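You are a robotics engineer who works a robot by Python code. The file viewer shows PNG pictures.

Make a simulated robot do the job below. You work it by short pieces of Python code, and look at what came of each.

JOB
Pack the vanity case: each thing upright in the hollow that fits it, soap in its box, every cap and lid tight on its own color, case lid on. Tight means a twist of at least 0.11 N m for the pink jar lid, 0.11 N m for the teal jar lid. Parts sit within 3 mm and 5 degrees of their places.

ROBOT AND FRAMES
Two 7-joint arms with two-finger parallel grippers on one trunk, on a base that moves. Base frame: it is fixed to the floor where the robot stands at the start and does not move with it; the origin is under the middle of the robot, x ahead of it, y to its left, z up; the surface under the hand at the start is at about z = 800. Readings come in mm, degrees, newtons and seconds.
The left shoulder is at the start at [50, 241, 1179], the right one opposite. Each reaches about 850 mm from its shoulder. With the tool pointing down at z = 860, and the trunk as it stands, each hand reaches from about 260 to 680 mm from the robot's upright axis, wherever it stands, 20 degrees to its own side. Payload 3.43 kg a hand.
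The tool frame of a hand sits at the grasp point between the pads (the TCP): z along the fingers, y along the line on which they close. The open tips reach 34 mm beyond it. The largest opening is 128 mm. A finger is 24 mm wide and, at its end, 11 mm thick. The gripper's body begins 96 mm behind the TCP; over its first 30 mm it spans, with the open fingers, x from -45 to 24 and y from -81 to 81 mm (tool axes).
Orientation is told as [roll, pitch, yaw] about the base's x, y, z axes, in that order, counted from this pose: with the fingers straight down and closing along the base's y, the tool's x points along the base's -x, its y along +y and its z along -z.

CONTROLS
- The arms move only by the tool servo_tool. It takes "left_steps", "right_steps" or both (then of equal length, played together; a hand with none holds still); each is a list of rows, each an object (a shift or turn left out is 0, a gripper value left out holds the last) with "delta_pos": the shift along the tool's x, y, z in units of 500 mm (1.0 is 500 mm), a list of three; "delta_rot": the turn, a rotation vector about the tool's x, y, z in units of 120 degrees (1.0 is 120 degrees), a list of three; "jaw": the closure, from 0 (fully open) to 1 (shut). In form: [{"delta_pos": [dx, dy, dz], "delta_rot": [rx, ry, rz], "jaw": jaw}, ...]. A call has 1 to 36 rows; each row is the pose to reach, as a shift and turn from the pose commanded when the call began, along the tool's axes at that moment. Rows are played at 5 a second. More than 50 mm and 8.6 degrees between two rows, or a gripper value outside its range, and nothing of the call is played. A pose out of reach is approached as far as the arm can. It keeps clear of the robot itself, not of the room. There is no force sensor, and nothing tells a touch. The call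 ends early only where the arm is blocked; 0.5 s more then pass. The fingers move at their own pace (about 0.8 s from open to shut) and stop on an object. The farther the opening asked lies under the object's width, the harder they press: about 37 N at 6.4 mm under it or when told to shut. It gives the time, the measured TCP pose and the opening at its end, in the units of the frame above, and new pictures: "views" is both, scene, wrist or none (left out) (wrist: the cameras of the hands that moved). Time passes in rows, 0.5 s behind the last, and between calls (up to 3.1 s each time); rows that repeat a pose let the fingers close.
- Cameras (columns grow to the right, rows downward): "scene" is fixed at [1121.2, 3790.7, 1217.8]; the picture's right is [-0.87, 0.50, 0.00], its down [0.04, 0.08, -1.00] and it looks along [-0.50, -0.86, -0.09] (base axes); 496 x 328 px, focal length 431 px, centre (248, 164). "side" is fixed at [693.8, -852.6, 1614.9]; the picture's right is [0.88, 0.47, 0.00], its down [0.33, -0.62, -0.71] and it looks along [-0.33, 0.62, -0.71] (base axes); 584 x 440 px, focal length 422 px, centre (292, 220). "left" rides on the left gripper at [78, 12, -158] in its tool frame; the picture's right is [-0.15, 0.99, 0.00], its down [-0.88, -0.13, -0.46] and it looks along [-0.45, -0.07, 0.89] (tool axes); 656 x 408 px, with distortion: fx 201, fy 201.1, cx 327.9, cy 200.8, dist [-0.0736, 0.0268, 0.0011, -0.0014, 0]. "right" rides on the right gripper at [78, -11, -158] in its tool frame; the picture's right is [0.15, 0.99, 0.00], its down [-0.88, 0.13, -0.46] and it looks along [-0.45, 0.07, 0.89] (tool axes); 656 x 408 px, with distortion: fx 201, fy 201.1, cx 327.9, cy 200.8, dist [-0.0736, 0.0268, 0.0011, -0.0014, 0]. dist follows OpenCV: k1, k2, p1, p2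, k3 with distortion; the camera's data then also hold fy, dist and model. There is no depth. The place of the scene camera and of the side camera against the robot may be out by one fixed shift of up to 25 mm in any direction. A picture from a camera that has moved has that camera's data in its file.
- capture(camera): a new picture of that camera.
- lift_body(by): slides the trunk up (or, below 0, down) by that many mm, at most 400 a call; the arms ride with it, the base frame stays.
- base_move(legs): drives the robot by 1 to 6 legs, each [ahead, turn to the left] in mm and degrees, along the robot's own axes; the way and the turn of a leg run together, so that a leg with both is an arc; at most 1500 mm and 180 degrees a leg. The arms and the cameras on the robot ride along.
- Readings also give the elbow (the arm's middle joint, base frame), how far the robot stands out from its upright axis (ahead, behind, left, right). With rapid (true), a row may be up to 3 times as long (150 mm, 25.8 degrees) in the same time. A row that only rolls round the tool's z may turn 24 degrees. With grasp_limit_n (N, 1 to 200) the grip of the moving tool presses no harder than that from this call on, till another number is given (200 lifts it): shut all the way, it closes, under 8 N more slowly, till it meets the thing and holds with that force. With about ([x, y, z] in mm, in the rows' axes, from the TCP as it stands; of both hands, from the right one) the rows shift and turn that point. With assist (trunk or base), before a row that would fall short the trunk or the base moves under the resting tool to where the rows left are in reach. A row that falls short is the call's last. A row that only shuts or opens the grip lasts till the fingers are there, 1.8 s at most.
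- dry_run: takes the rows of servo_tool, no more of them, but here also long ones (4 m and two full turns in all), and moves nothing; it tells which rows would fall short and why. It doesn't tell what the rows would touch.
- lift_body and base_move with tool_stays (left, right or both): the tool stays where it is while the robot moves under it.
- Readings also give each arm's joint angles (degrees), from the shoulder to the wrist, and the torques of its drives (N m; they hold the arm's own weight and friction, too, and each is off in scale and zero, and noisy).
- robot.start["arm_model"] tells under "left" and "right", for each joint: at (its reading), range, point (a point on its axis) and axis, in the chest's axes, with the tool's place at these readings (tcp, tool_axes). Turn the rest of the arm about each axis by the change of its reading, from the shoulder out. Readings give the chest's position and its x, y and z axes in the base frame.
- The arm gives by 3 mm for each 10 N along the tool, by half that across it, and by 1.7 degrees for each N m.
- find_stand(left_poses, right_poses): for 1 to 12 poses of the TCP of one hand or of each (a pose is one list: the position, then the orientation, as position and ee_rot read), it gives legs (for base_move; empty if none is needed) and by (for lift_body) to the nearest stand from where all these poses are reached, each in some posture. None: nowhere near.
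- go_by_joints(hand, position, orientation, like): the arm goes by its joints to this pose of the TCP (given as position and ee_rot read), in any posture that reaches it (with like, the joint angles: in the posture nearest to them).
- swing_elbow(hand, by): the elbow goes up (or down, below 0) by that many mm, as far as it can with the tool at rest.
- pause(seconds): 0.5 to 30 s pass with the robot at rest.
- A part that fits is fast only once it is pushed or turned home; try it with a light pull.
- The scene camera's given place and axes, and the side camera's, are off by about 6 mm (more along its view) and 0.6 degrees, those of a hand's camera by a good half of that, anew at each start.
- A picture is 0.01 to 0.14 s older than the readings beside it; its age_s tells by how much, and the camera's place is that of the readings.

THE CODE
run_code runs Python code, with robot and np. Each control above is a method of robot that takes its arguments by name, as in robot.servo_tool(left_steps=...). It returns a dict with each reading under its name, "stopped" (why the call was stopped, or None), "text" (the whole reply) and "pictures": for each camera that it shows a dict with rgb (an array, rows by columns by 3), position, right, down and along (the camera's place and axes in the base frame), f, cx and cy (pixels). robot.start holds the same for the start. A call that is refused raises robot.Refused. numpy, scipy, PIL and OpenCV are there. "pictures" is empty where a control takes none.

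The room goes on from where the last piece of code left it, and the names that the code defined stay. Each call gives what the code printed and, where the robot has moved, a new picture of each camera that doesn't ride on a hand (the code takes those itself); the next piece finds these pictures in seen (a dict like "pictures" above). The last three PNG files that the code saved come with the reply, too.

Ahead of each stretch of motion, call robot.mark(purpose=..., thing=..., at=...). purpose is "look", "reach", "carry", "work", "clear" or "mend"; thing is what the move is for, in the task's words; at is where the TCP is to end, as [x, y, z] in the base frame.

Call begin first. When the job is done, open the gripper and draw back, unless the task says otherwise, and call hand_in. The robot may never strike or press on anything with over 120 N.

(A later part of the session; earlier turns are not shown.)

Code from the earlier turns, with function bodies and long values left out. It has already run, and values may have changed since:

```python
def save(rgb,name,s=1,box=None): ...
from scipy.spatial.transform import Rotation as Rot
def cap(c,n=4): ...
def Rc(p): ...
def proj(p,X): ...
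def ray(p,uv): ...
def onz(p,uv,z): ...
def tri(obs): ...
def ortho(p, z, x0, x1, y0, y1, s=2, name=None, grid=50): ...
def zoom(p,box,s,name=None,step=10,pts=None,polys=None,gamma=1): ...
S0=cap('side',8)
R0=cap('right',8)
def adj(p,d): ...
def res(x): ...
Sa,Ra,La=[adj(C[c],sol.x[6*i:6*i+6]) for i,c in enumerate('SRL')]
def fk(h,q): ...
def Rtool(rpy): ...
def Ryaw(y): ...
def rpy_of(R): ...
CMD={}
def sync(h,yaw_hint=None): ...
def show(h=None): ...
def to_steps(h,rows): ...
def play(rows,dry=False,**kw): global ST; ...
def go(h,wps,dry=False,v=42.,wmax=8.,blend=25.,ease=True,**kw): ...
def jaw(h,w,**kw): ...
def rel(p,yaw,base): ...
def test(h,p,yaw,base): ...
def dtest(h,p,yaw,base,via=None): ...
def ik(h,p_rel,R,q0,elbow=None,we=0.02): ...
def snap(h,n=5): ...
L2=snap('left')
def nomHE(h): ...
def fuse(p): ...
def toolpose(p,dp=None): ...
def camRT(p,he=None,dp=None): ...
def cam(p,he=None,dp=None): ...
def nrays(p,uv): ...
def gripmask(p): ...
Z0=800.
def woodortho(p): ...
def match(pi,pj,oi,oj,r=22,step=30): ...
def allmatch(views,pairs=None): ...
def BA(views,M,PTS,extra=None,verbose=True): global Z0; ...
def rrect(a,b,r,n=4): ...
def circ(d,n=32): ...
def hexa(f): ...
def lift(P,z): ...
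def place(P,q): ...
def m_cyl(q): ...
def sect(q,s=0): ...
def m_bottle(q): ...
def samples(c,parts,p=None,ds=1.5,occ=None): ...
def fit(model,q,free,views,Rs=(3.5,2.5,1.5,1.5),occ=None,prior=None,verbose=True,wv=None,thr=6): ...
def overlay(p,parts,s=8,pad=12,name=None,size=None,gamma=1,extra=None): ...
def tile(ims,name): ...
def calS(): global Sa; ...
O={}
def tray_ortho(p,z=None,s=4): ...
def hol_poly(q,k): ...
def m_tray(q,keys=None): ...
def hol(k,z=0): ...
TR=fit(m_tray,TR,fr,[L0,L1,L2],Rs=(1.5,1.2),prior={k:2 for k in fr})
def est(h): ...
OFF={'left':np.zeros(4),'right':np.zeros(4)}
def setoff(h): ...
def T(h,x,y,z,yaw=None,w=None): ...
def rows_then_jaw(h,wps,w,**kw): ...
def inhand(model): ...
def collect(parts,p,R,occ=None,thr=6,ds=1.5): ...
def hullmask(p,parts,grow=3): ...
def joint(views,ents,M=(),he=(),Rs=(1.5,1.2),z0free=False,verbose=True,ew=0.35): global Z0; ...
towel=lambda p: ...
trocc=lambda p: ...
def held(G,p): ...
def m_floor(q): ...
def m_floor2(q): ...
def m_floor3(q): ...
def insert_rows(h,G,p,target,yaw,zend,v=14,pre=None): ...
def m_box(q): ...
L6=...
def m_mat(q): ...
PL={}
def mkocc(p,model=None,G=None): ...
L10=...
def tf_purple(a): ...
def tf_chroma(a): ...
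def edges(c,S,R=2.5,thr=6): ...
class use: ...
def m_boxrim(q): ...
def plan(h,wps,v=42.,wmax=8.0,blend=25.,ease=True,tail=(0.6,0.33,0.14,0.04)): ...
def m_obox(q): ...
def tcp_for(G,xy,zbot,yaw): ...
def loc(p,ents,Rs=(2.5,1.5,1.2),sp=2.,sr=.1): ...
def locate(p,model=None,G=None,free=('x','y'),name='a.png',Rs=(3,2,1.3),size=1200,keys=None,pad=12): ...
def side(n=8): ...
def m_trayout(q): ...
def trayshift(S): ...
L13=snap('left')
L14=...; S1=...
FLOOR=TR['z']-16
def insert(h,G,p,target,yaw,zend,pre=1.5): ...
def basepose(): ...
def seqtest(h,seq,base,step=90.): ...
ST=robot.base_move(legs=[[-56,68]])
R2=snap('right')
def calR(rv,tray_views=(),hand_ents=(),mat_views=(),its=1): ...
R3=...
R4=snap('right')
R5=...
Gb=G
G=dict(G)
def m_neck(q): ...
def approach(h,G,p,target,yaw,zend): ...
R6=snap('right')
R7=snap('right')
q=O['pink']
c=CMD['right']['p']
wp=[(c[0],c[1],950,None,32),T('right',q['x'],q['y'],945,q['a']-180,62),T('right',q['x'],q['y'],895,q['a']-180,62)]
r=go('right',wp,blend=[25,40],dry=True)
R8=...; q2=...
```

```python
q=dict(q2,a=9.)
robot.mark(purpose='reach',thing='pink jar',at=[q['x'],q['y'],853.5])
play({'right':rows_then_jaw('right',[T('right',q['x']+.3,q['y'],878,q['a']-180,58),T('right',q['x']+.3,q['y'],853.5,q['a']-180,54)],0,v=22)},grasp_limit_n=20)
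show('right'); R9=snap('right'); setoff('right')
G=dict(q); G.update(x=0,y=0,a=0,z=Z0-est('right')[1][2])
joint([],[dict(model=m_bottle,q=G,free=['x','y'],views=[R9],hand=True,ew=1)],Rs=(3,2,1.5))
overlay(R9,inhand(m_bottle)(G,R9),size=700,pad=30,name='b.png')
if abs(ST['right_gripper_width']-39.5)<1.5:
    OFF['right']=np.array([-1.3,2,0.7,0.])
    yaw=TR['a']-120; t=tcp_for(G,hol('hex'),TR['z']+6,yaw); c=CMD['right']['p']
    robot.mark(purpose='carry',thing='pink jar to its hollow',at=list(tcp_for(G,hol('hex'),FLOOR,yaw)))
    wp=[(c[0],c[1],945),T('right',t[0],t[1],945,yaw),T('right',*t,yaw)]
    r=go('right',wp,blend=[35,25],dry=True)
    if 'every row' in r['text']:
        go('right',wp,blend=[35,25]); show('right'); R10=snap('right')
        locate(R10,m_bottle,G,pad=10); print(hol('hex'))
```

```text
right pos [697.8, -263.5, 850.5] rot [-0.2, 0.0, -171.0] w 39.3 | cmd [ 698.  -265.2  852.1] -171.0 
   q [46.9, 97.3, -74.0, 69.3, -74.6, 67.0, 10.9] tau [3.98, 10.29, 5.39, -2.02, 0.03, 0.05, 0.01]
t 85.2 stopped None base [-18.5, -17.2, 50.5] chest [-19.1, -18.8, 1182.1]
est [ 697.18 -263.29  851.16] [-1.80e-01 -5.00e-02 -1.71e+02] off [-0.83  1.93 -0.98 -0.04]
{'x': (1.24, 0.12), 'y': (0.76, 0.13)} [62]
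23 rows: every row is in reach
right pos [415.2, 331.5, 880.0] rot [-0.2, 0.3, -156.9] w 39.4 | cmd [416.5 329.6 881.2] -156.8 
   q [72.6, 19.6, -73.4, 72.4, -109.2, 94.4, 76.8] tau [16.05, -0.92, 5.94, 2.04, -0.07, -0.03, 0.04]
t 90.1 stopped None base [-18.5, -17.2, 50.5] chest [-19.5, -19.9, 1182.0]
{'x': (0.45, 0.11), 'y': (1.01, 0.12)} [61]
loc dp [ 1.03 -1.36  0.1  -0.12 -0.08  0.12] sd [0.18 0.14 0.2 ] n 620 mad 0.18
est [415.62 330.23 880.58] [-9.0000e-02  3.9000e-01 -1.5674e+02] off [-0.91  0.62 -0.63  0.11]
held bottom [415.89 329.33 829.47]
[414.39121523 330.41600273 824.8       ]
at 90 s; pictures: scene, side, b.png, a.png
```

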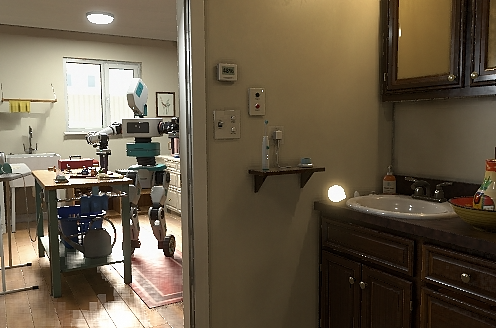

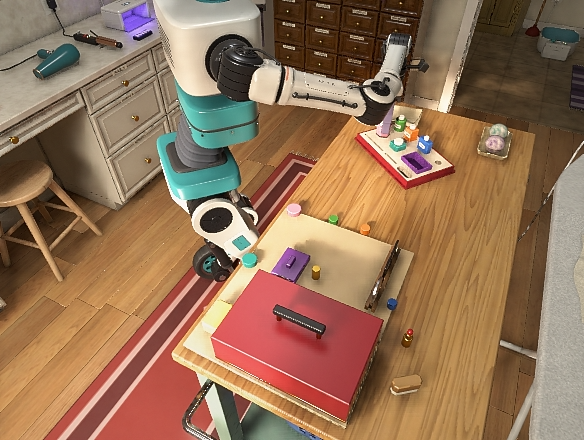

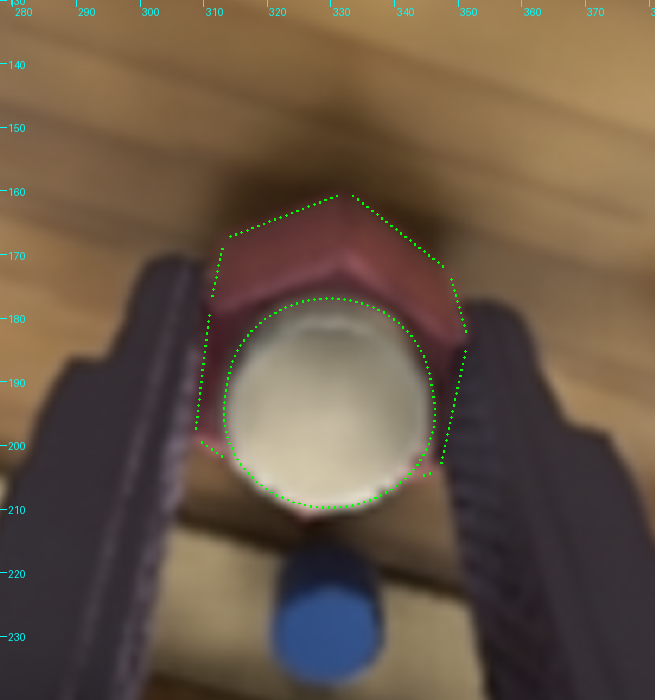

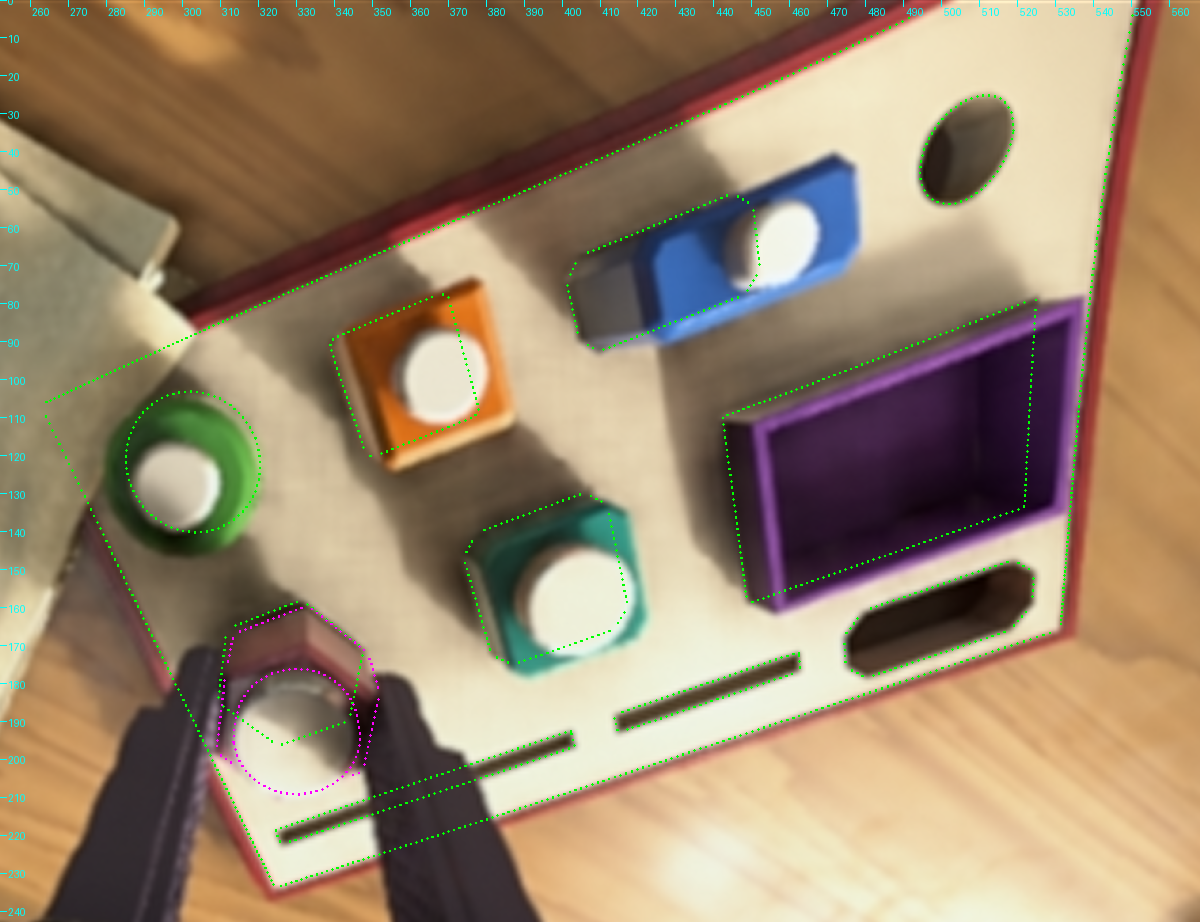

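```python
Gp=dict(G,y=0.,x=.8); Gb['y']=0.
for p in (R8,R9): mkocc(p)
calR([R0,R2,R3,R4,R5,R6,R8,R9,R10],tray_views=[R2,R5,R6,R10],mat_views=[R0,R2,R3,R8,R9],hand_ents=[dict(model=m_bottle,q=Gb,free=['x'],views=[R4,R5],hand=True,ew=.7,ds=1),dict(model=m_bottle,q=Gp,free=['x'],views=[R9,R10],hand=True,ew=.7,ds=1)])
G=dict(Gp); joint([],[dict(model=m_bottle,q=G,free=['x','y'],views=[R9,R10],hand=True,ew=1)],Rs=(2,1.5))
locate(R10,m_bottle,G,free=(),keys=['hex'],pad=25,size=800); print(hol('hex'))
```

```text
[25, 12, 16, 55, 37, 48, 30, 14, 56, 35, 47, 19, 15, 96, 39, 27, 32, 19, 7, 72, 81, 41, 34, 27, 18, 18, 24, 18, 37, 28, 25, 18, 17, 23, 18, 77, 51, 47, 44, 21, 10, 89, 75, 59, 22, 20, 30, 31, 29, 16, 53, 45, 37, 12, 10, 83, 4, 6, 8, 8, 10, 7]
HE right [ 1.86 -1.82 -3.62  0.03 -0.07  0.1 ] [0.22 0.11 0.19 0.03 0.02 0.02]
dp [[0.63, 0.07, -0.24, -0.01, 0.0, -0.02], [-0.2, -0.48, 0.39, -0.05, -0.03, -0.03], [0.14, -1.42, -0.24, 0.07, 0.03, -0.07], [-0.42, -0.46, -0.35, -0.03, 0.04, -0.07], [1.47, -0.93, 1.05, 0.01, -0.06, 0.07], [0.91, -1.2, -0.0, 0.01, -0.04, 0.06], [-0.16, -0.55, -0.14, -0.05, 0.01, 0.02], [-0.81, -0.37, 0.52, -0.01, -0.01, -0.0], [0.36, -0.53, 0.29, -0.04, -0.01, 0.06]]
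{'x': (0.3, 0.23)} [86, 87]
{'x': (0.75, 0.22)} [116, 120]
{'x': (498.92, 0.26), 'y': (281.17, 0.23), 'a': (-37.0, 0.1)} [270]
{'x': (499.12, 0.16), 'y': (281.59, 0.17), 'a': (-36.81, 0.09)} [231]
{'x': (499.29, 0.15), 'y': (281.43, 0.17), 'a': (-36.81, 0.09)} [243]
{'x': (498.37, 0.21), 'y': (282.18, 0.29), 'a': (-36.88, 0.07)} [312]
{} [54, 42, 14, 26, 27]
{'x': (0.68, 0.08), 'y': (0.67, 0.1)} [60, 61]
loc dp [ 0.94 -1.52  0.08 -0.11 -0.08  0.1 ] sd [0.18 0.14 0.2 ] n 619 mad 0.18
est [415.52 330.07 880.56] [-1.0000e-01  4.0000e-01 -1.5675e+02] off [-1.01  0.47 -0.65  0.1 ]
held bottom [415.45 329.41 829.44]
[414.39121523 330.41600273 824.8       ]
at 90 s; pictures: a.png
```

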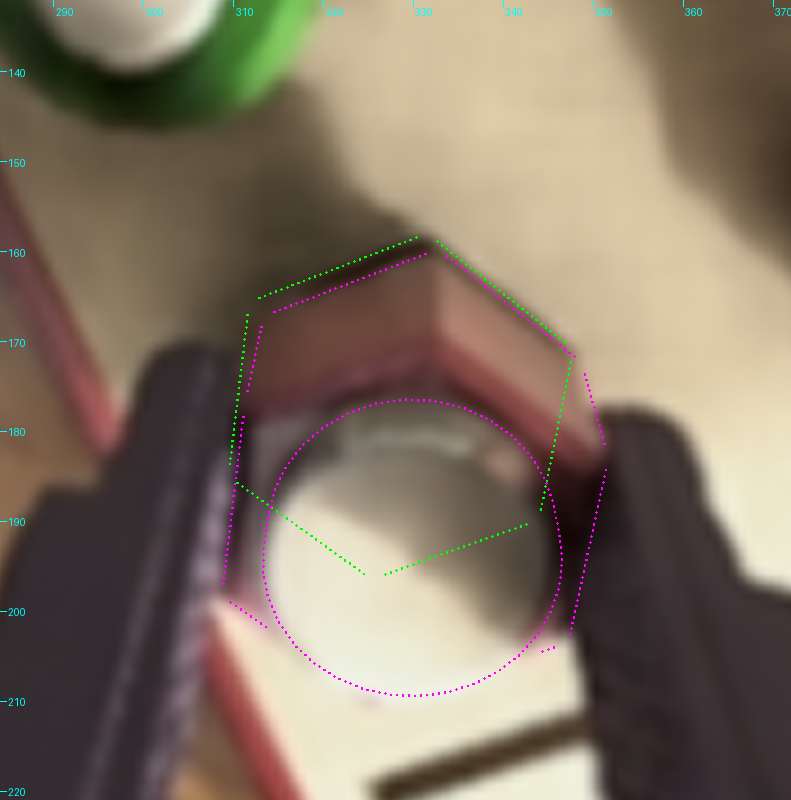

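```python
def insert(h,G,p,target,yaw,zend,pre=.8):
    wp=insert_rows(h,G,p,target,yaw,zend,pre=pre); z0,z1=wp[0][2],wp[1][2]; D=z0-z1
    fr=[0,.04,.12,.26,.46,.68,.86,.97,1]
    play({h:np.array([[wp[0][0],wp[0][1],z0-f*D,wp[0][3],CMD[h]['w']] for f in fr])}); show(h)
insert('right',G,R10,hol('hex'),TR['a']-120,FLOOR-0.3)
R11=snap('right'); locate(R11,m_bottle,G,free=(),keys=['hex'],pad=25,size=700); print(hol('hex'))
tile([zoom(cam(R8),(370,160,490,225),7),],'b.png')
def m_lip(q):
    cy=lambda d,z0,z1:('hull',place(np.vstack([lift(circ(d),z0),lift(circ(d),z1)]),q))
    return [cy(q['d3'],q['h2'],q['H']),cy(q['d2'],q['h'],q['h2']),cy(q['w'],0,q['h'])]
print(tri([(cam(R8),(401.3,198.8)),(cam(R2),(444.9,201.3)),(Sa,(409.6,330.8))]))
tile([zoom(cam(L6),(105,240,160,285),12),zoom(Sa,(392,322,422,352),18)],'c.png')
```

```text
correction [ -1.06   1.   -20.94] yaw -0.1
right pos [414.2, 332.4, 860.2] rot [0.2, -0.1, -156.9] w 39.4 | cmd [415.5 330.6 860.3] -156.9 
   q [71.2, 18.6, -74.3, 70.0, -109.9, 92.6, 75.7] tau [16.62, -1.66, 6.3, 1.73, 0.0, -0.42, -0.01]
t 92.3 stopped None base [-18.5, -17.2, 50.5] chest [-19.6, -20.2, 1182.0]
loc dp [ 1.11 -1.31  0.67 -0.1  -0.04  0.17] sd [0.16 0.11 0.18] n 673 mad 0.19
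est [414.87 331.68 860.64] [ 3.1000e-01 -8.0000e-02 -1.5669e+02] off [-0.6   1.07  0.37  0.26]
held bottom [414.55 330.51 809.53]
[414.39121523 330.41600273 824.8       ]
(array([ 698.97146203, -350.13886171,  849.85285475]), [array([-0.6,  0.2]), array([0.3, 0. ]), array([0. , 0.1])])
at 92 s; pictures: scene, side, a.png, b.png, c.png
```

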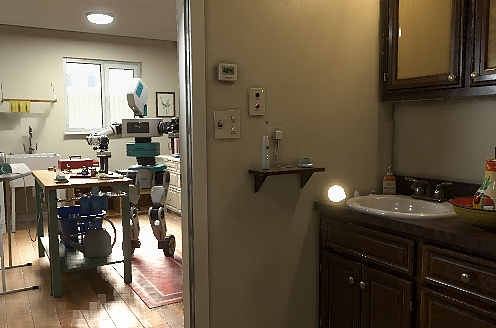

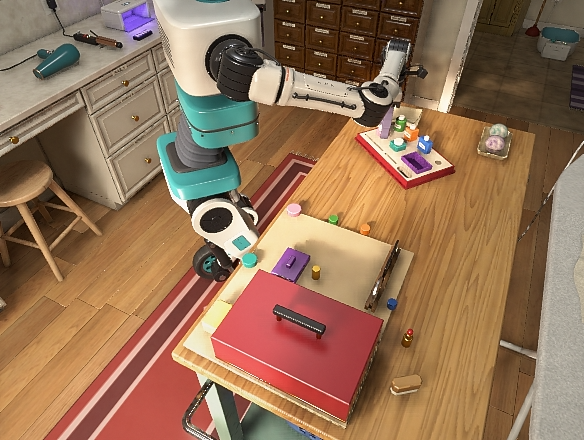

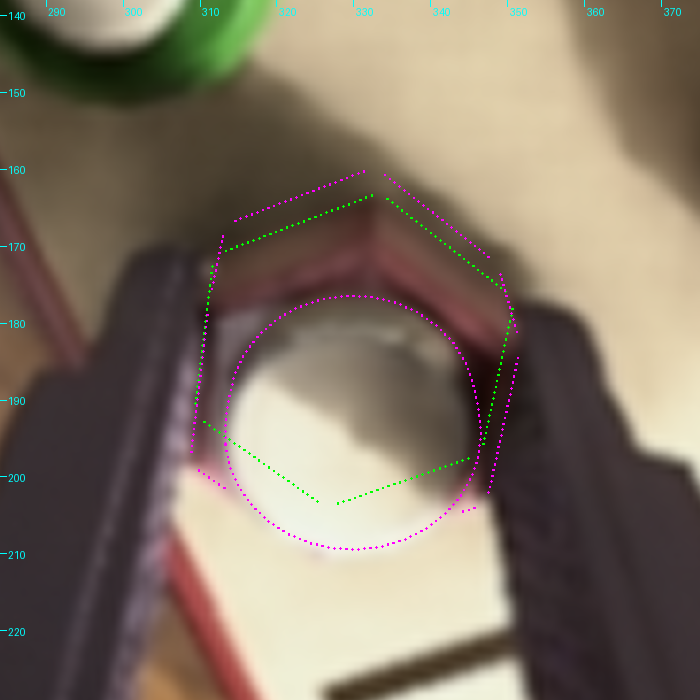

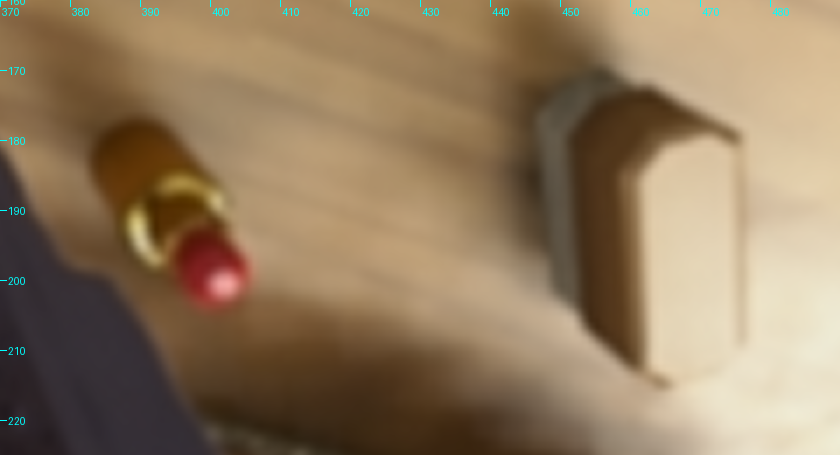

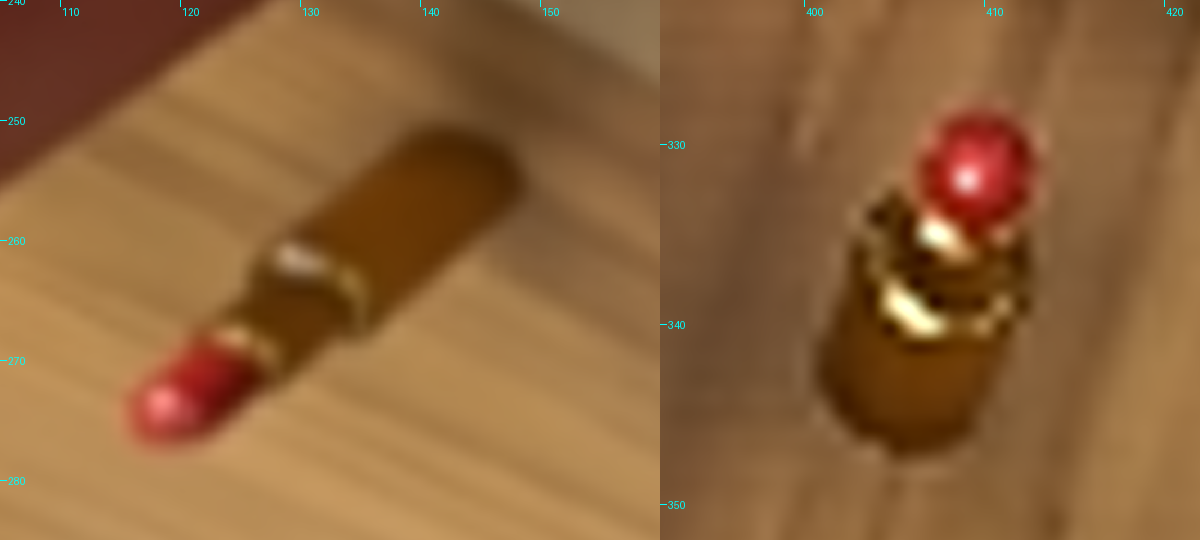

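```python
PL['pink']=(m_bottle,dict(O['pink'],x=hol('hex')[0],y=hol('hex')[1],z=FLOOR,a=TR['a']))
def m_lip(q):
    cy=lambda d,z0,z1:('hull',place(np.vstack([lift(circ(d),z0),lift(circ(d),z1)]),q))
    r=q['d3']/2; dome=np.vstack([lift(circ(q['d3']),q['h2'])]+[lift(circ(q['d3']*np.cos(t),16),q['H']-r+r*np.sin(t)) for t in np.radians([0,25,50,75])])
    return [('hull',place(dome,q)),cy(q['d2'],q['h'],q['h2']),cy(q['w'],0,q['h'])]
q=dict(x=699.5,y=-350,z=Z0,w=18.3,h=28,d2=13,h2=40,d3=11,H=54)
q=fit(m_lip,q,['x','y','w','h','h2','H','d2','d3'],[L6,R8,R9,R2,Sa],Rs=(3,2,1.5),thr=4); O['lip']=q
tile([overlay(p,m_lip(q),size=450,pad=6) for p in (L6,R9,Sa)],'a.png')
c=CMD['right']['p']
robot.mark(purpose='clear',thing='pink jar',at=[c[0],c[1],930])
jaw('right',50)
OFF['right']=np.array([-2,2,0,0.])
robot.mark(purpose='reach',thing='lipstick',at=[q['x'],q['y'],852])
wp=[(c[0],c[1],950,None,50),T('right',690,-250,955,-168,42),T('right',q['x'],q['y'],945,-170,40),T('right',q['x'],q['y'],900,-170,40)]
r=go('right',wp,blend=[25,60,25],dry=True)
if 'every row' in r['text']:
    go('right',wp,blend=[25,60,25]); show('right'); R12=snap('right'); save(R12['rgb'],'b.png',2)
    q2=fit(m_lip,q,['x','y'],[R12],Rs=(3,2,1.5),thr=4); overlay(R12,m_lip(q2),size=500,name='c.png'); setoff('right')
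```

```text
{'x': 699.02, 'y': -350.41, 'w': 18.26, 'h': 28.92, 'h2': 38.44, 'H': 53.64, 'd2': 11.78, 'd3': 10.38} n [63, 42, 79, 38, 38] rms 0.75
25 rows: every row is in reach
right pos [698.1, -350.8, 899.2] rot [-0.2, -0.1, -169.9] w 40.5 | cmd [ 701.  -352.4  900. ] -170.0 
   q [58.6, 103.1, -81.6, 60.4, -72.3, 74.4, -4.5] tau [1.8, 8.35, 5.17, -1.89, 0.08, -0.04, 0.04]
t 98.3 stopped None base [-18.5, -17.2, 50.5] chest [-19.6, -20.0, 1182.0]
{'x': 699.84, 'y': -348.54} n [57] rms 0.66
est [ 696.93 -350.49  899.83] [-1.8000e-01 -7.0000e-02 -1.6986e+02] off [-4.09  1.92 -0.17  0.14]
at 98 s; pictures: scene, side, a.png, b.png, c.png
```

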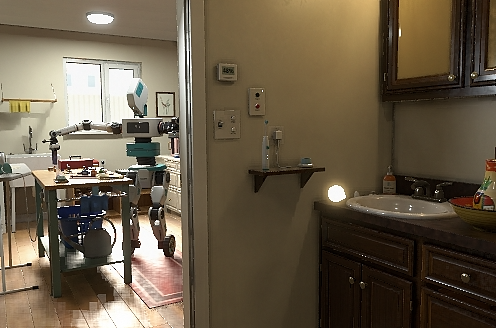

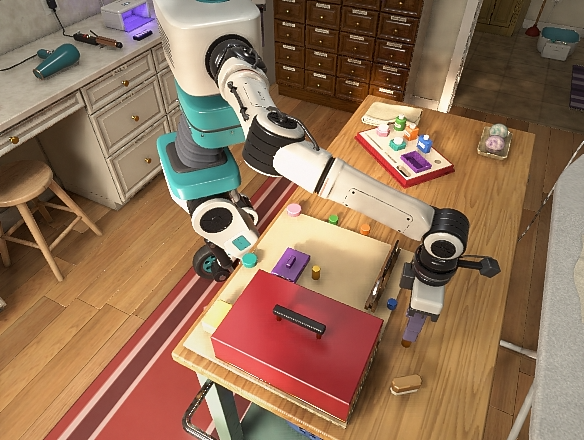

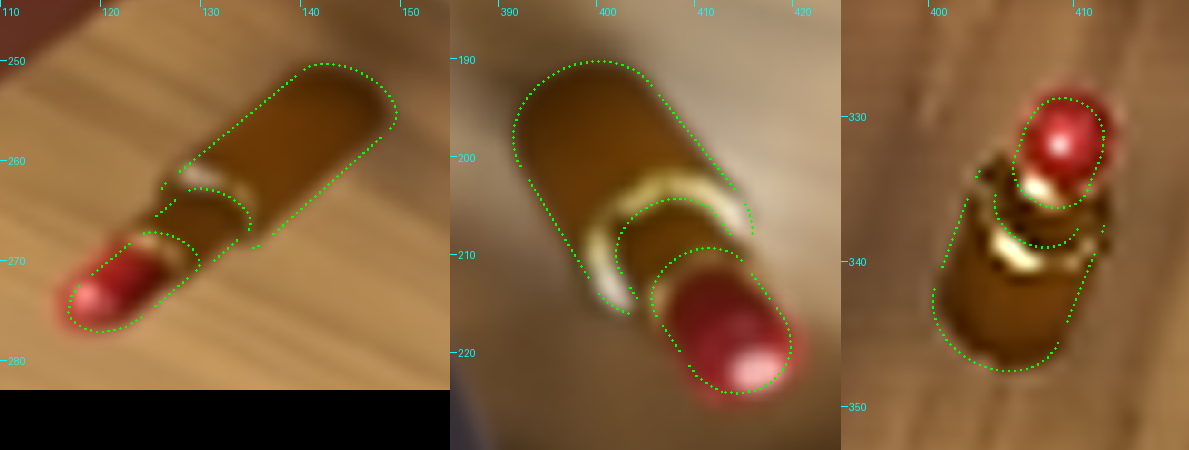

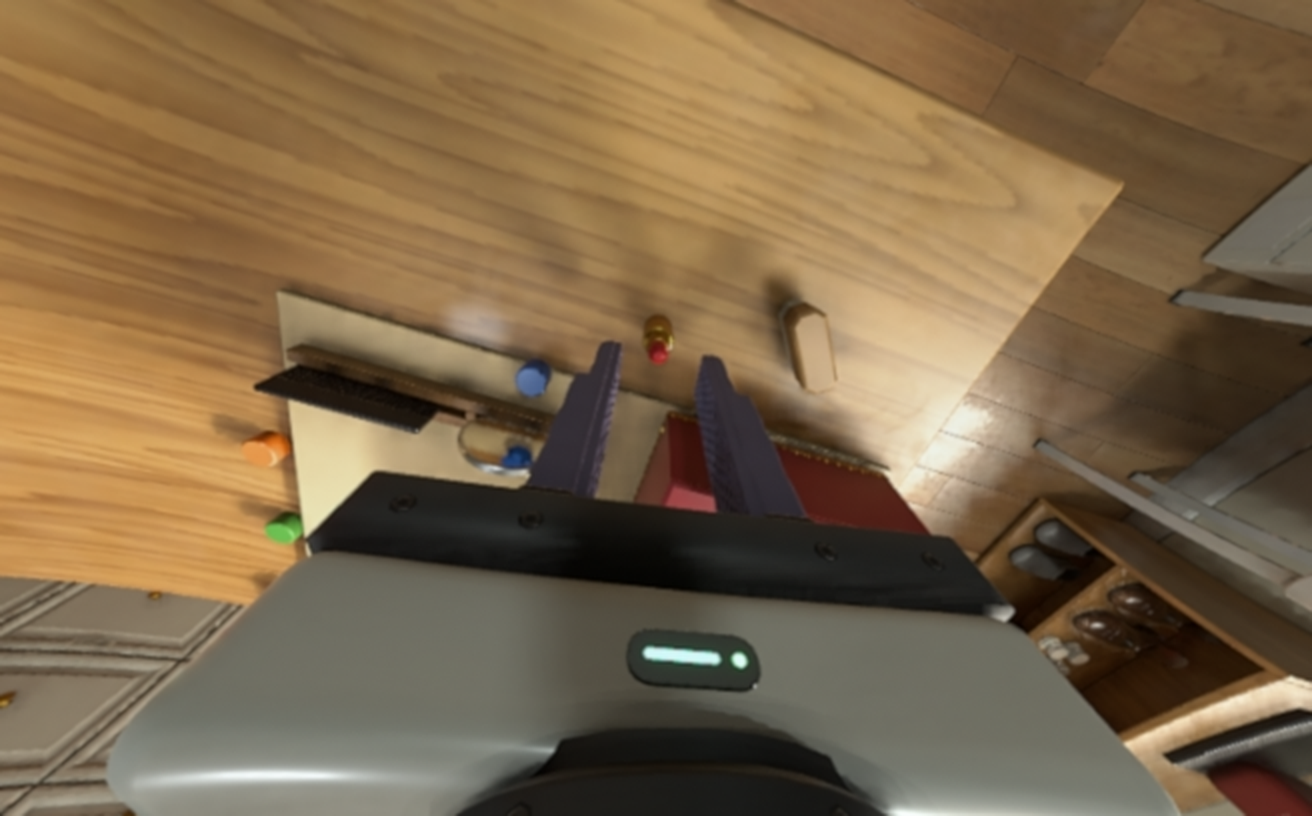

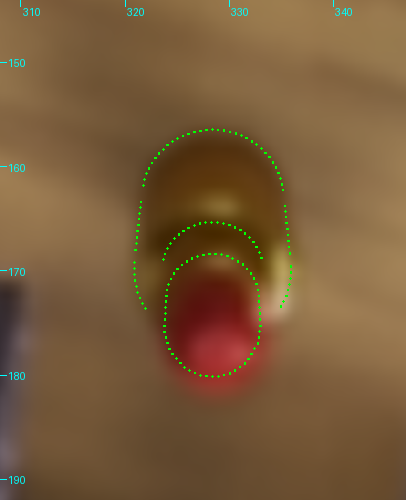

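```python
OFF['right']=np.array([-3.3,1.9,-0.4,0.1])
robot.mark(purpose='reach',thing='lipstick',at=[699.3,-348.8,852.5])
play({'right':rows_then_jaw('right',[T('right',699.3,-348.8,885,-170,38),T('right',699.3,-348.8,852.5,-170,34)],0,v=22)},grasp_limit_n=15)
show('right'); R13=snap('right'); setoff('right')
G=dict(q); G.update(x=0,y=0,a=0,z=Z0-est('right')[1][2])
joint([],[dict(model=m_lip,q=G,free=['x','y'],views=[R13],hand=True,ew=1)],Rs=(3,2,1.5))
overlay(R13,inhand(m_lip)(G,R13),size=700,pad=20,name='b.png',gamma=.7)
```

```text
right pos [702.4, -349.3, 851.3] rot [0.0, 0.1, -170.3] w 18.4 | cmd [ 702.6 -350.7  852.9] -170.1 
   q [56.4, 98.8, -88.1, 56.7, -67.1, 67.1, -6.2] tau [2.42, 9.57, 4.6, -2.26, 0.01, -0.03, 0.06]
t 100.8 stopped None base [-18.5, -17.2, 50.5] chest [-19.5, -20.0, 1181.9]
est [ 700.79 -348.65  851.57] [-8.000e-02  1.000e-01 -1.703e+02] off [-1.81  2.05 -1.33 -0.2 ]
{'x': (1.37, 0.15), 'y': (-0.15, 0.29)} [22]
at 101 s; pictures: scene, side, b.png
```

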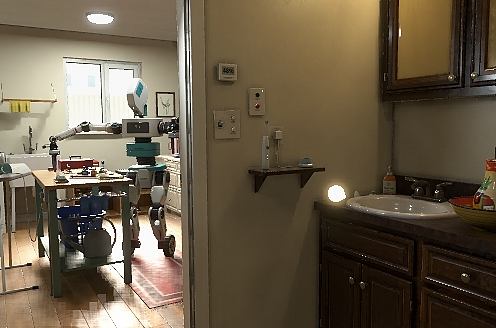

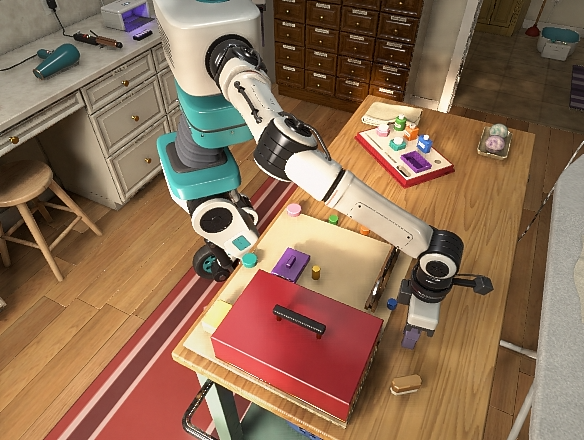

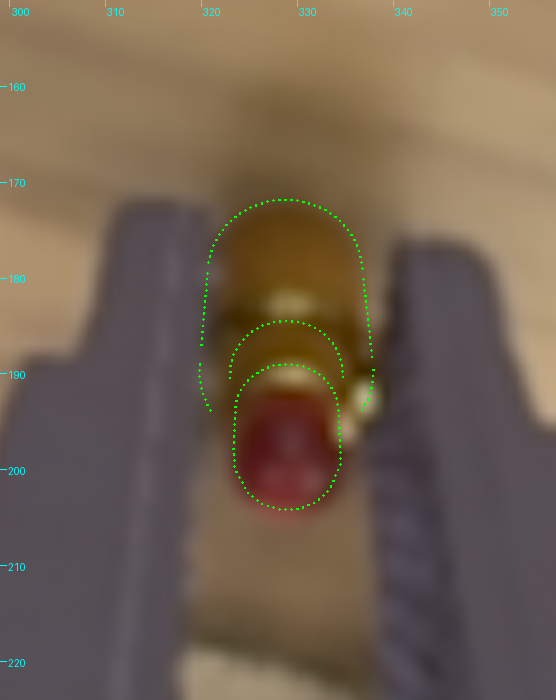

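```python
G.update(x=1.6,y=0.3)
OFF['right']=np.array([-1.2,1.8,0.2,0.])
yaw=-170; t=tcp_for(G,hol('lip'),TR['z']+6,yaw); c=CMD['right']['p']
robot.mark(purpose='carry',thing='lipstick to its hollow',at=list(tcp_for(G,hol('lip'),FLOOR,yaw)))
wp=[(c[0],c[1],925),T('right',t[0],t[1],925,yaw),T('right',*t,yaw)]
r=go('right',wp,blend=[30,22],dry=True)
if 'every row' in r['text']:
    go('right',wp,blend=[30,22]); show('right'); R14=snap('right')
    G1=dict(G); locate(R14,m_lip,G1,keys=['lip'],pad=25,size=800); print(hol('lip'),held(G,R14))
```

```text
21 rows: every row is in reach
right pos [614.7, 263.4, 881.3] rot [0.0, 0.1, -170.3] w 18.3 | cmd [614.9 262.7 882.1] -170.0 
   q [77.1, 27.9, -71.8, 45.2, -106.6, 90.2, 56.1] tau [16.92, 0.18, 4.45, 1.61, 0.01, -0.03, 0.03]
t 105.3 stopped None base [-18.5, -17.2, 50.5] chest [-19.5, -20.4, 1178.9]
{'x': (1.71, 0.12), 'y': (-0.23, 0.15)} [24]
loc dp [-0.78 -0.84  0.82  0.01  0.03  0.2 ] sd [0.34 0.29 1.17] n 161 mad 0.48
est [613.43 262.5  882.61] [-5.0000e-02  7.0000e-02 -1.7004e+02] off [-1.42 -0.24  0.48 -0.04]
held bottom [611.75 262.48 831.08]
[612.12726057 263.96007054 824.8       ] [611.95807337 261.97576361 831.07937803]
at 105 s; pictures: scene, side, a.png
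```

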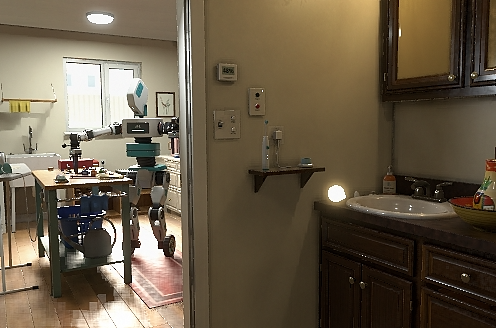

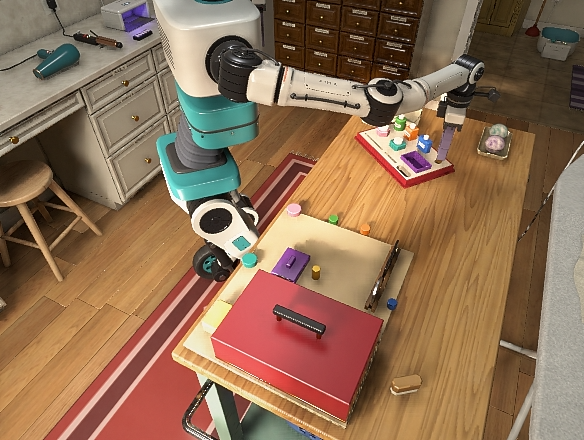

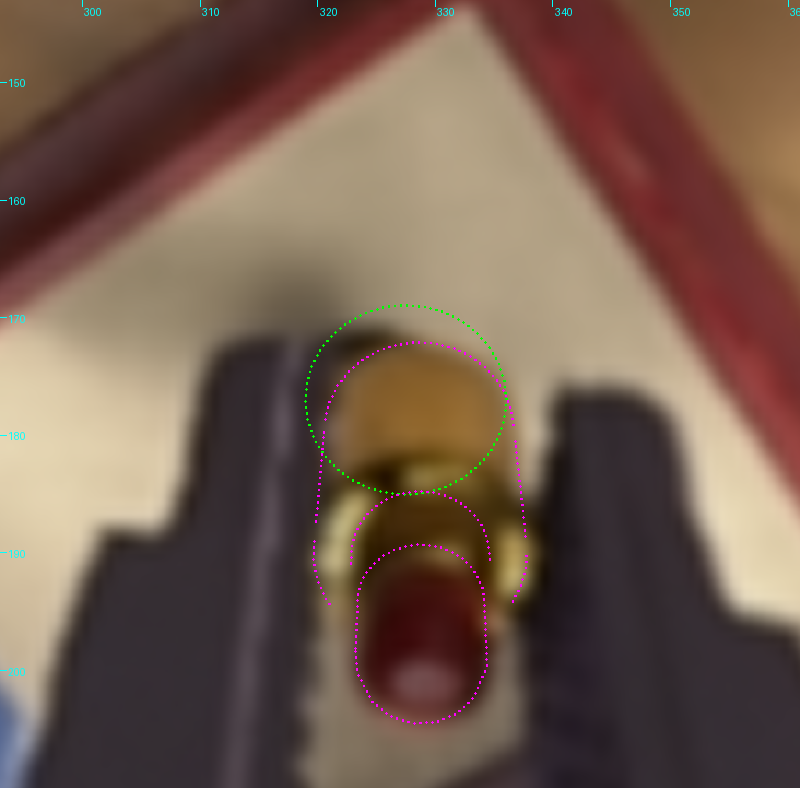

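```python
R14['dp']=np.zeros(6)
overlay(R14,m_tray(TR),size=1100,name='b.png',gamma=.8)
loc(R14,[(m_tray,TR,trocc(R14))],(6,5,4,3,2,1.3),sp=4,sr=.3); setoff('right'); print(held(G,R14),hol('lip'))
overlay(R14,m_tray(TR),size=1100,name='a.png',gamma=.8)
S2=side(); tile([zoom(S1,(345,115,465,195),6),zoom(S2,(345,115,465,195),6)],'c.png')
```

```text
loc dp [ 2.74 -2.65  1.5   0.03  0.06  0.69] sd [0.48 0.34 2.16] n 135 mad 0.07
est [616.95 260.69 883.28] [-6.0000e-02  3.0000e-02 -1.6956e+02] off [ 2.1  -2.05  1.16  0.44]
[615.45073599 260.16383295 831.7538431 ] [612.12726057 263.96007054 824.8       ]
at 105 s; pictures: b.png, a.png, c.png
```

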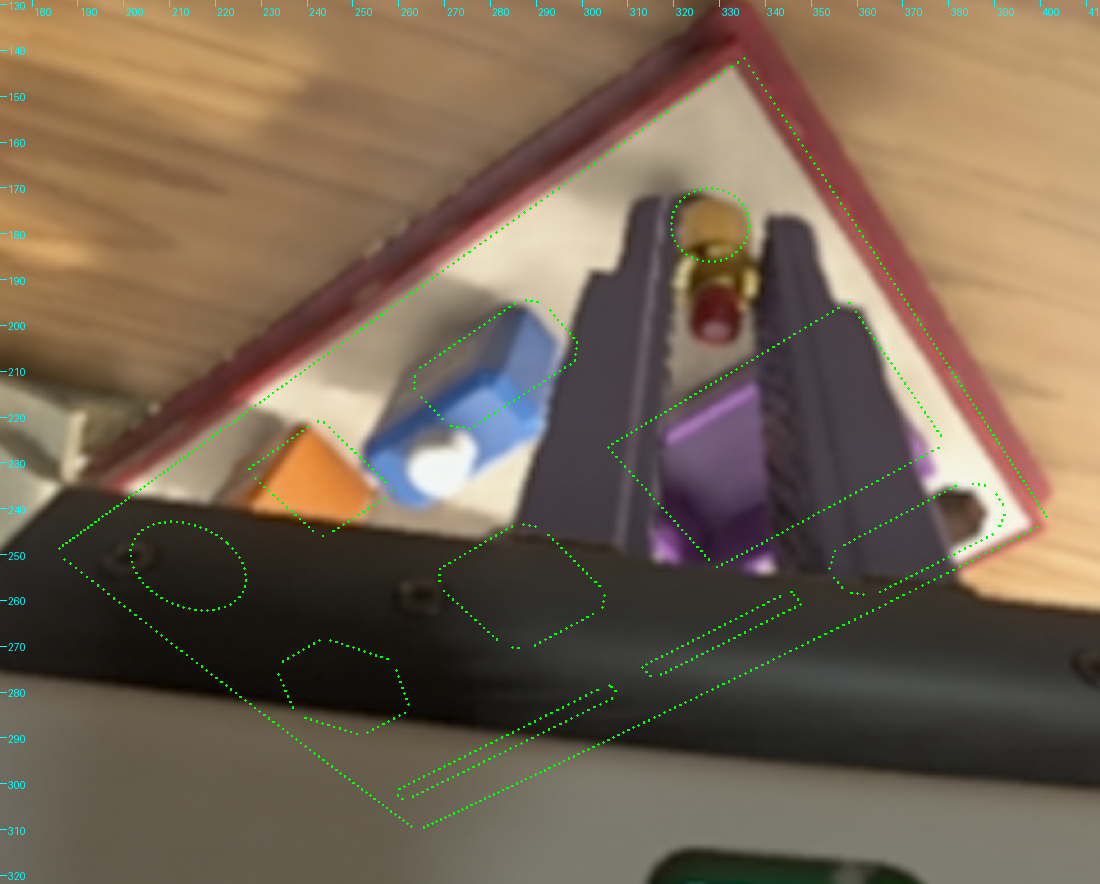

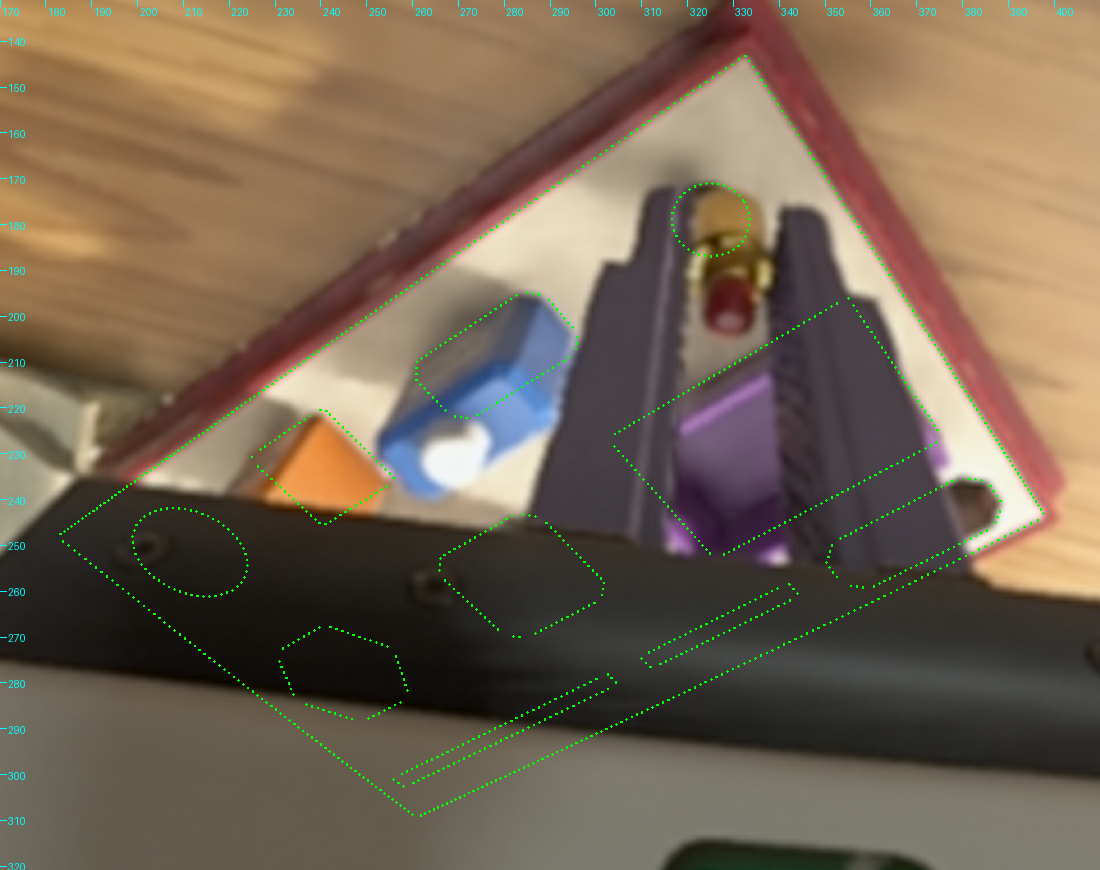

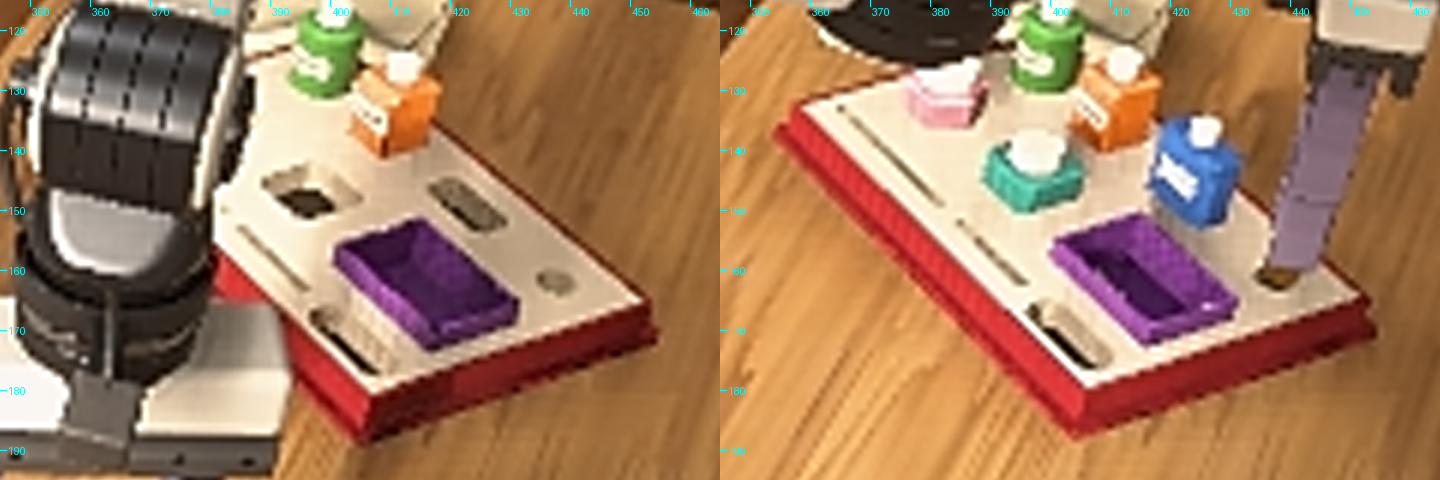

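```python
PH={'orange':'orange','green':'round','box':'box','teal':'teal','blue':'blue','pink':'hex','lip':'lip','brush':'brush','comb':'comb','mirror':'mirror'}
REL={}
def settray(x,y,a):
    old=dict(TR); TR.update(x=x,y=y,a=a); R=Rot.from_euler('z',a-old['a'],degrees=True).as_matrix()[:2,:2]
    for k,(m,q) in PL.items():
        p=R@np.array([q['x']-old['x'],q['y']-old['y']])+[x,y]; q.update(x=p[0],y=p[1],a=q.get('a',0)+a-old['a'])
def occl(p,model=None,G=None,grow=2):
    parts=[]
    for m,q in PL.values(): parts+=m(q)
    if model: parts+=inhand(model)(G,p)
    p['occ']=hullmask(p,parts,grow) if parts else np.zeros((408,656),bool)
def locate(p,model=None,G=None,free=('x','y'),name='a.png',size=1000,keys=None,pad=12,Rs=(6,4,3,2),gamma=.85):
    fuse(p); p['dp']=np.zeros(6)
    if model and free: joint([],[dict(model=model,q=G,free=list(free),views=[p],hand=True,ew=1)],Rs=(2.5,1.5,1.5))
    for R in Rs:
        occl(p,model,G,3); q=fit(m_tray,TR,['x','y','a'],[p],Rs=(R,),occ=trocc,verbose=False,prior=dict(x=4,y=4,a=1.5),thr=12); settray(q['x'],q['y'],q['a'])
    print('tray',round(TR['x'],2),round(TR['y'],2),round(TR['a'],2))
    occl(p,model,G); loc(p,[(m_tray,TR,trocc(p))],(2,1.3),sp=1.,sr=.08)
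    setoff(p['h'])
    if model: print('held bottom',held(G,p).round(2))
    if name: overlay(p,m_tray(TR) if keys is None else m_tray(TR,keys)[1:],size=size,pad=pad,name=name,extra=inhand(model)(G,p) if model else None,gamma=gamma)
G.update(x=1.7,y=0.1)
locate(R14,m_lip,G,free=(),keys=['lip'],pad=25,size=700); print(hol('lip'))
approach('right',G,R14,hol('lip'),None,TR['z']+2.5)
R15=snap('right'); locate(R15,m_lip,G,free=(),keys=['lip'],pad=25,size=700,name='b.png'); print(hol('lip'))
SS=[S0['rgb'],S1['rgb'],S2['rgb']]
```

```text
tray 496.96 285.37 -37.61
loc dp [ 0.02  0.01  0.09 -0.    0.   -0.  ] sd [0.23 0.18 0.97] n 137 mad 0.06
est [614.23 263.34 881.88] [-3.0000e-02  9.0000e-02 -1.7025e+02] off [-0.63  0.61 -0.25 -0.25]
held bottom [612.64 262.99 830.35]
[609.74719512 266.69233657 824.8       ]
correction [-2.89  3.7  -3.05] yaw 0
right pos [611.9, 267.6, 879.5] rot [0.0, 0.1, -170.3] w 18.3 | cmd [612.  266.4 879.1] -170.0 
   q [77.0, 26.9, -71.9, 44.4, -106.7, 89.9, 56.2] tau [16.84, 0.88, 4.29, 1.71, -0.02, -0.04, 0.08]
t 106.1 stopped None base [-18.5, -17.2, 50.5] chest [-19.4, -20.4, 1178.9]
tray 496.89 286.26 -37.64
loc dp [ 0.06  0.04  0.35 -0.01  0.    0.  ] sd [0.21 0.18 0.95] n 166 mad 0.07
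est [611.13 268.89 879.25] [-5.0000e-02  1.4000e-01 -1.7026e+02] off [-0.83  2.46  0.18 -0.26]
held bottom [609.58 268.57 827.72]
[609.67327505 267.50291885 824.8       ]
at 106 s; pictures: scene, side, a.png, b.png
```

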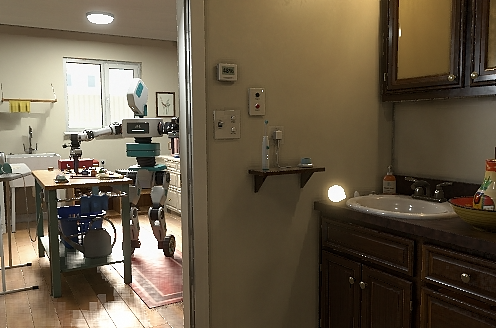

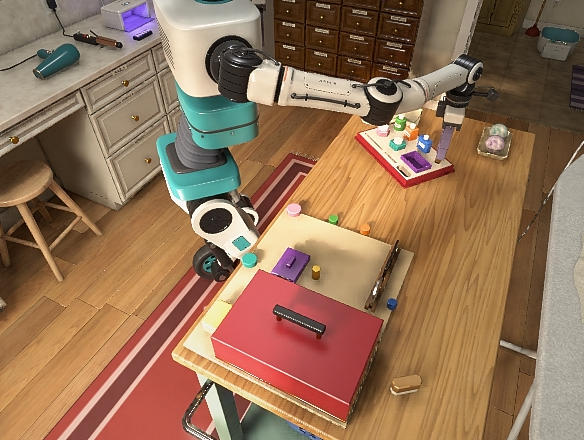

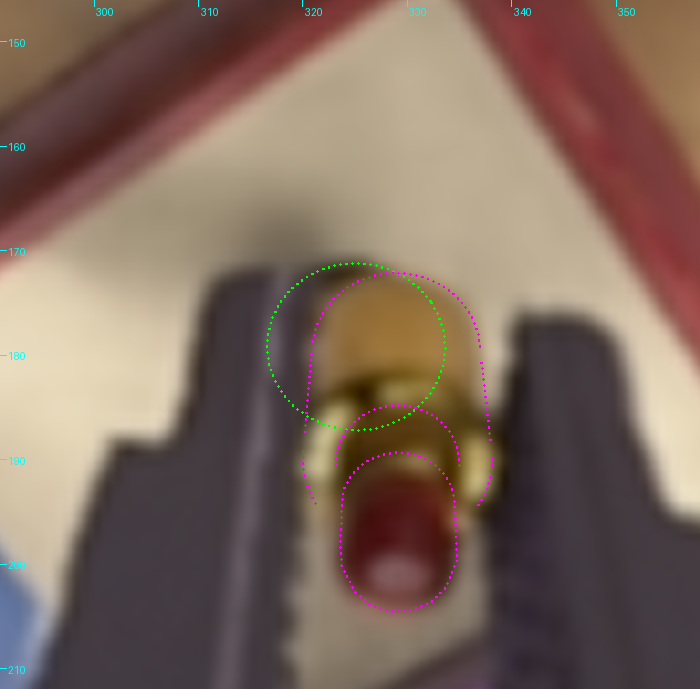

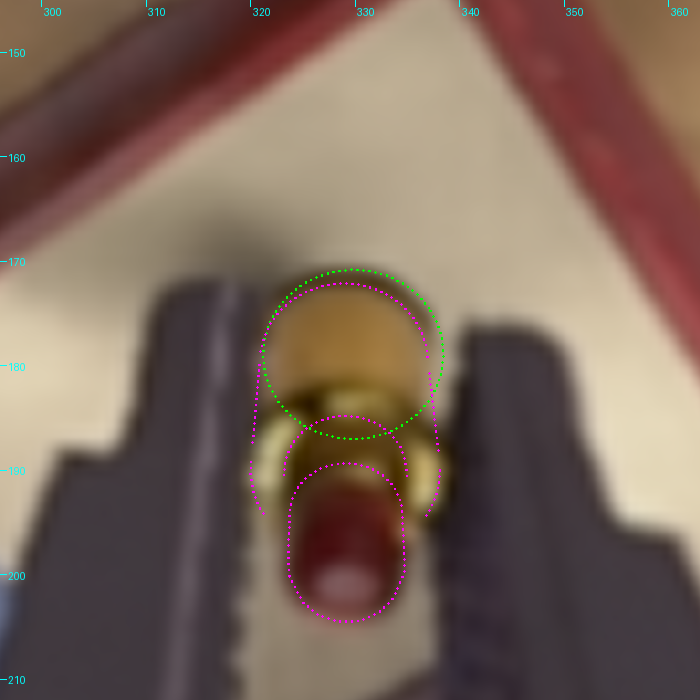

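```python
insert('right',G,R15,hol('lip'),None,FLOOR+0.2,pre=.3)
R16=snap('right'); locate(R16,m_lip,G,free=(),keys=['lip'],pad=25,size=600); print(hol('lip'))
tile([zoom(cam(L13),(215,105,275,165),11),zoom(cam(L13),(360,100,420,160),11)],'b.png')
tile([zoom(cam(R8),(0,150,40,210),11),zoom(cam(R3),(50,110,120,170),11)],'c.png')
```

```text
correction [  0.09  -1.07 -18.72] yaw 0
right pos [610.6, 267.6, 859.9] rot [-0.2, 0.2, -170.3] w 18.3 | cmd [612.  265.4 860.4] -170.0 
   q [75.3, 26.7, -72.2, 43.7, -107.0, 87.7, 55.8] tau [17.07, 0.53, 4.14, 1.06, -0.09, 0.33, -0.02]
t 108.4 stopped None base [-18.5, -17.2, 50.5] chest [-19.5, -20.4, 1178.9]
tray 496.14 286.42 -37.65
loc dp [ 0.   -0.   -0.01  0.    0.    0.  ] sd [0.21 0.17 0.98] n 154 mad 0.08
est [610.3  268.13 860.54] [  -0.22    0.2  -170.27] off [-1.75  2.77  0.18 -0.27]
held bottom [608.78 267.97 809.01]
[608.91129896 267.6496028  824.8       ]
at 108 s; pictures: scene, side, a.png, b.png, c.png
```

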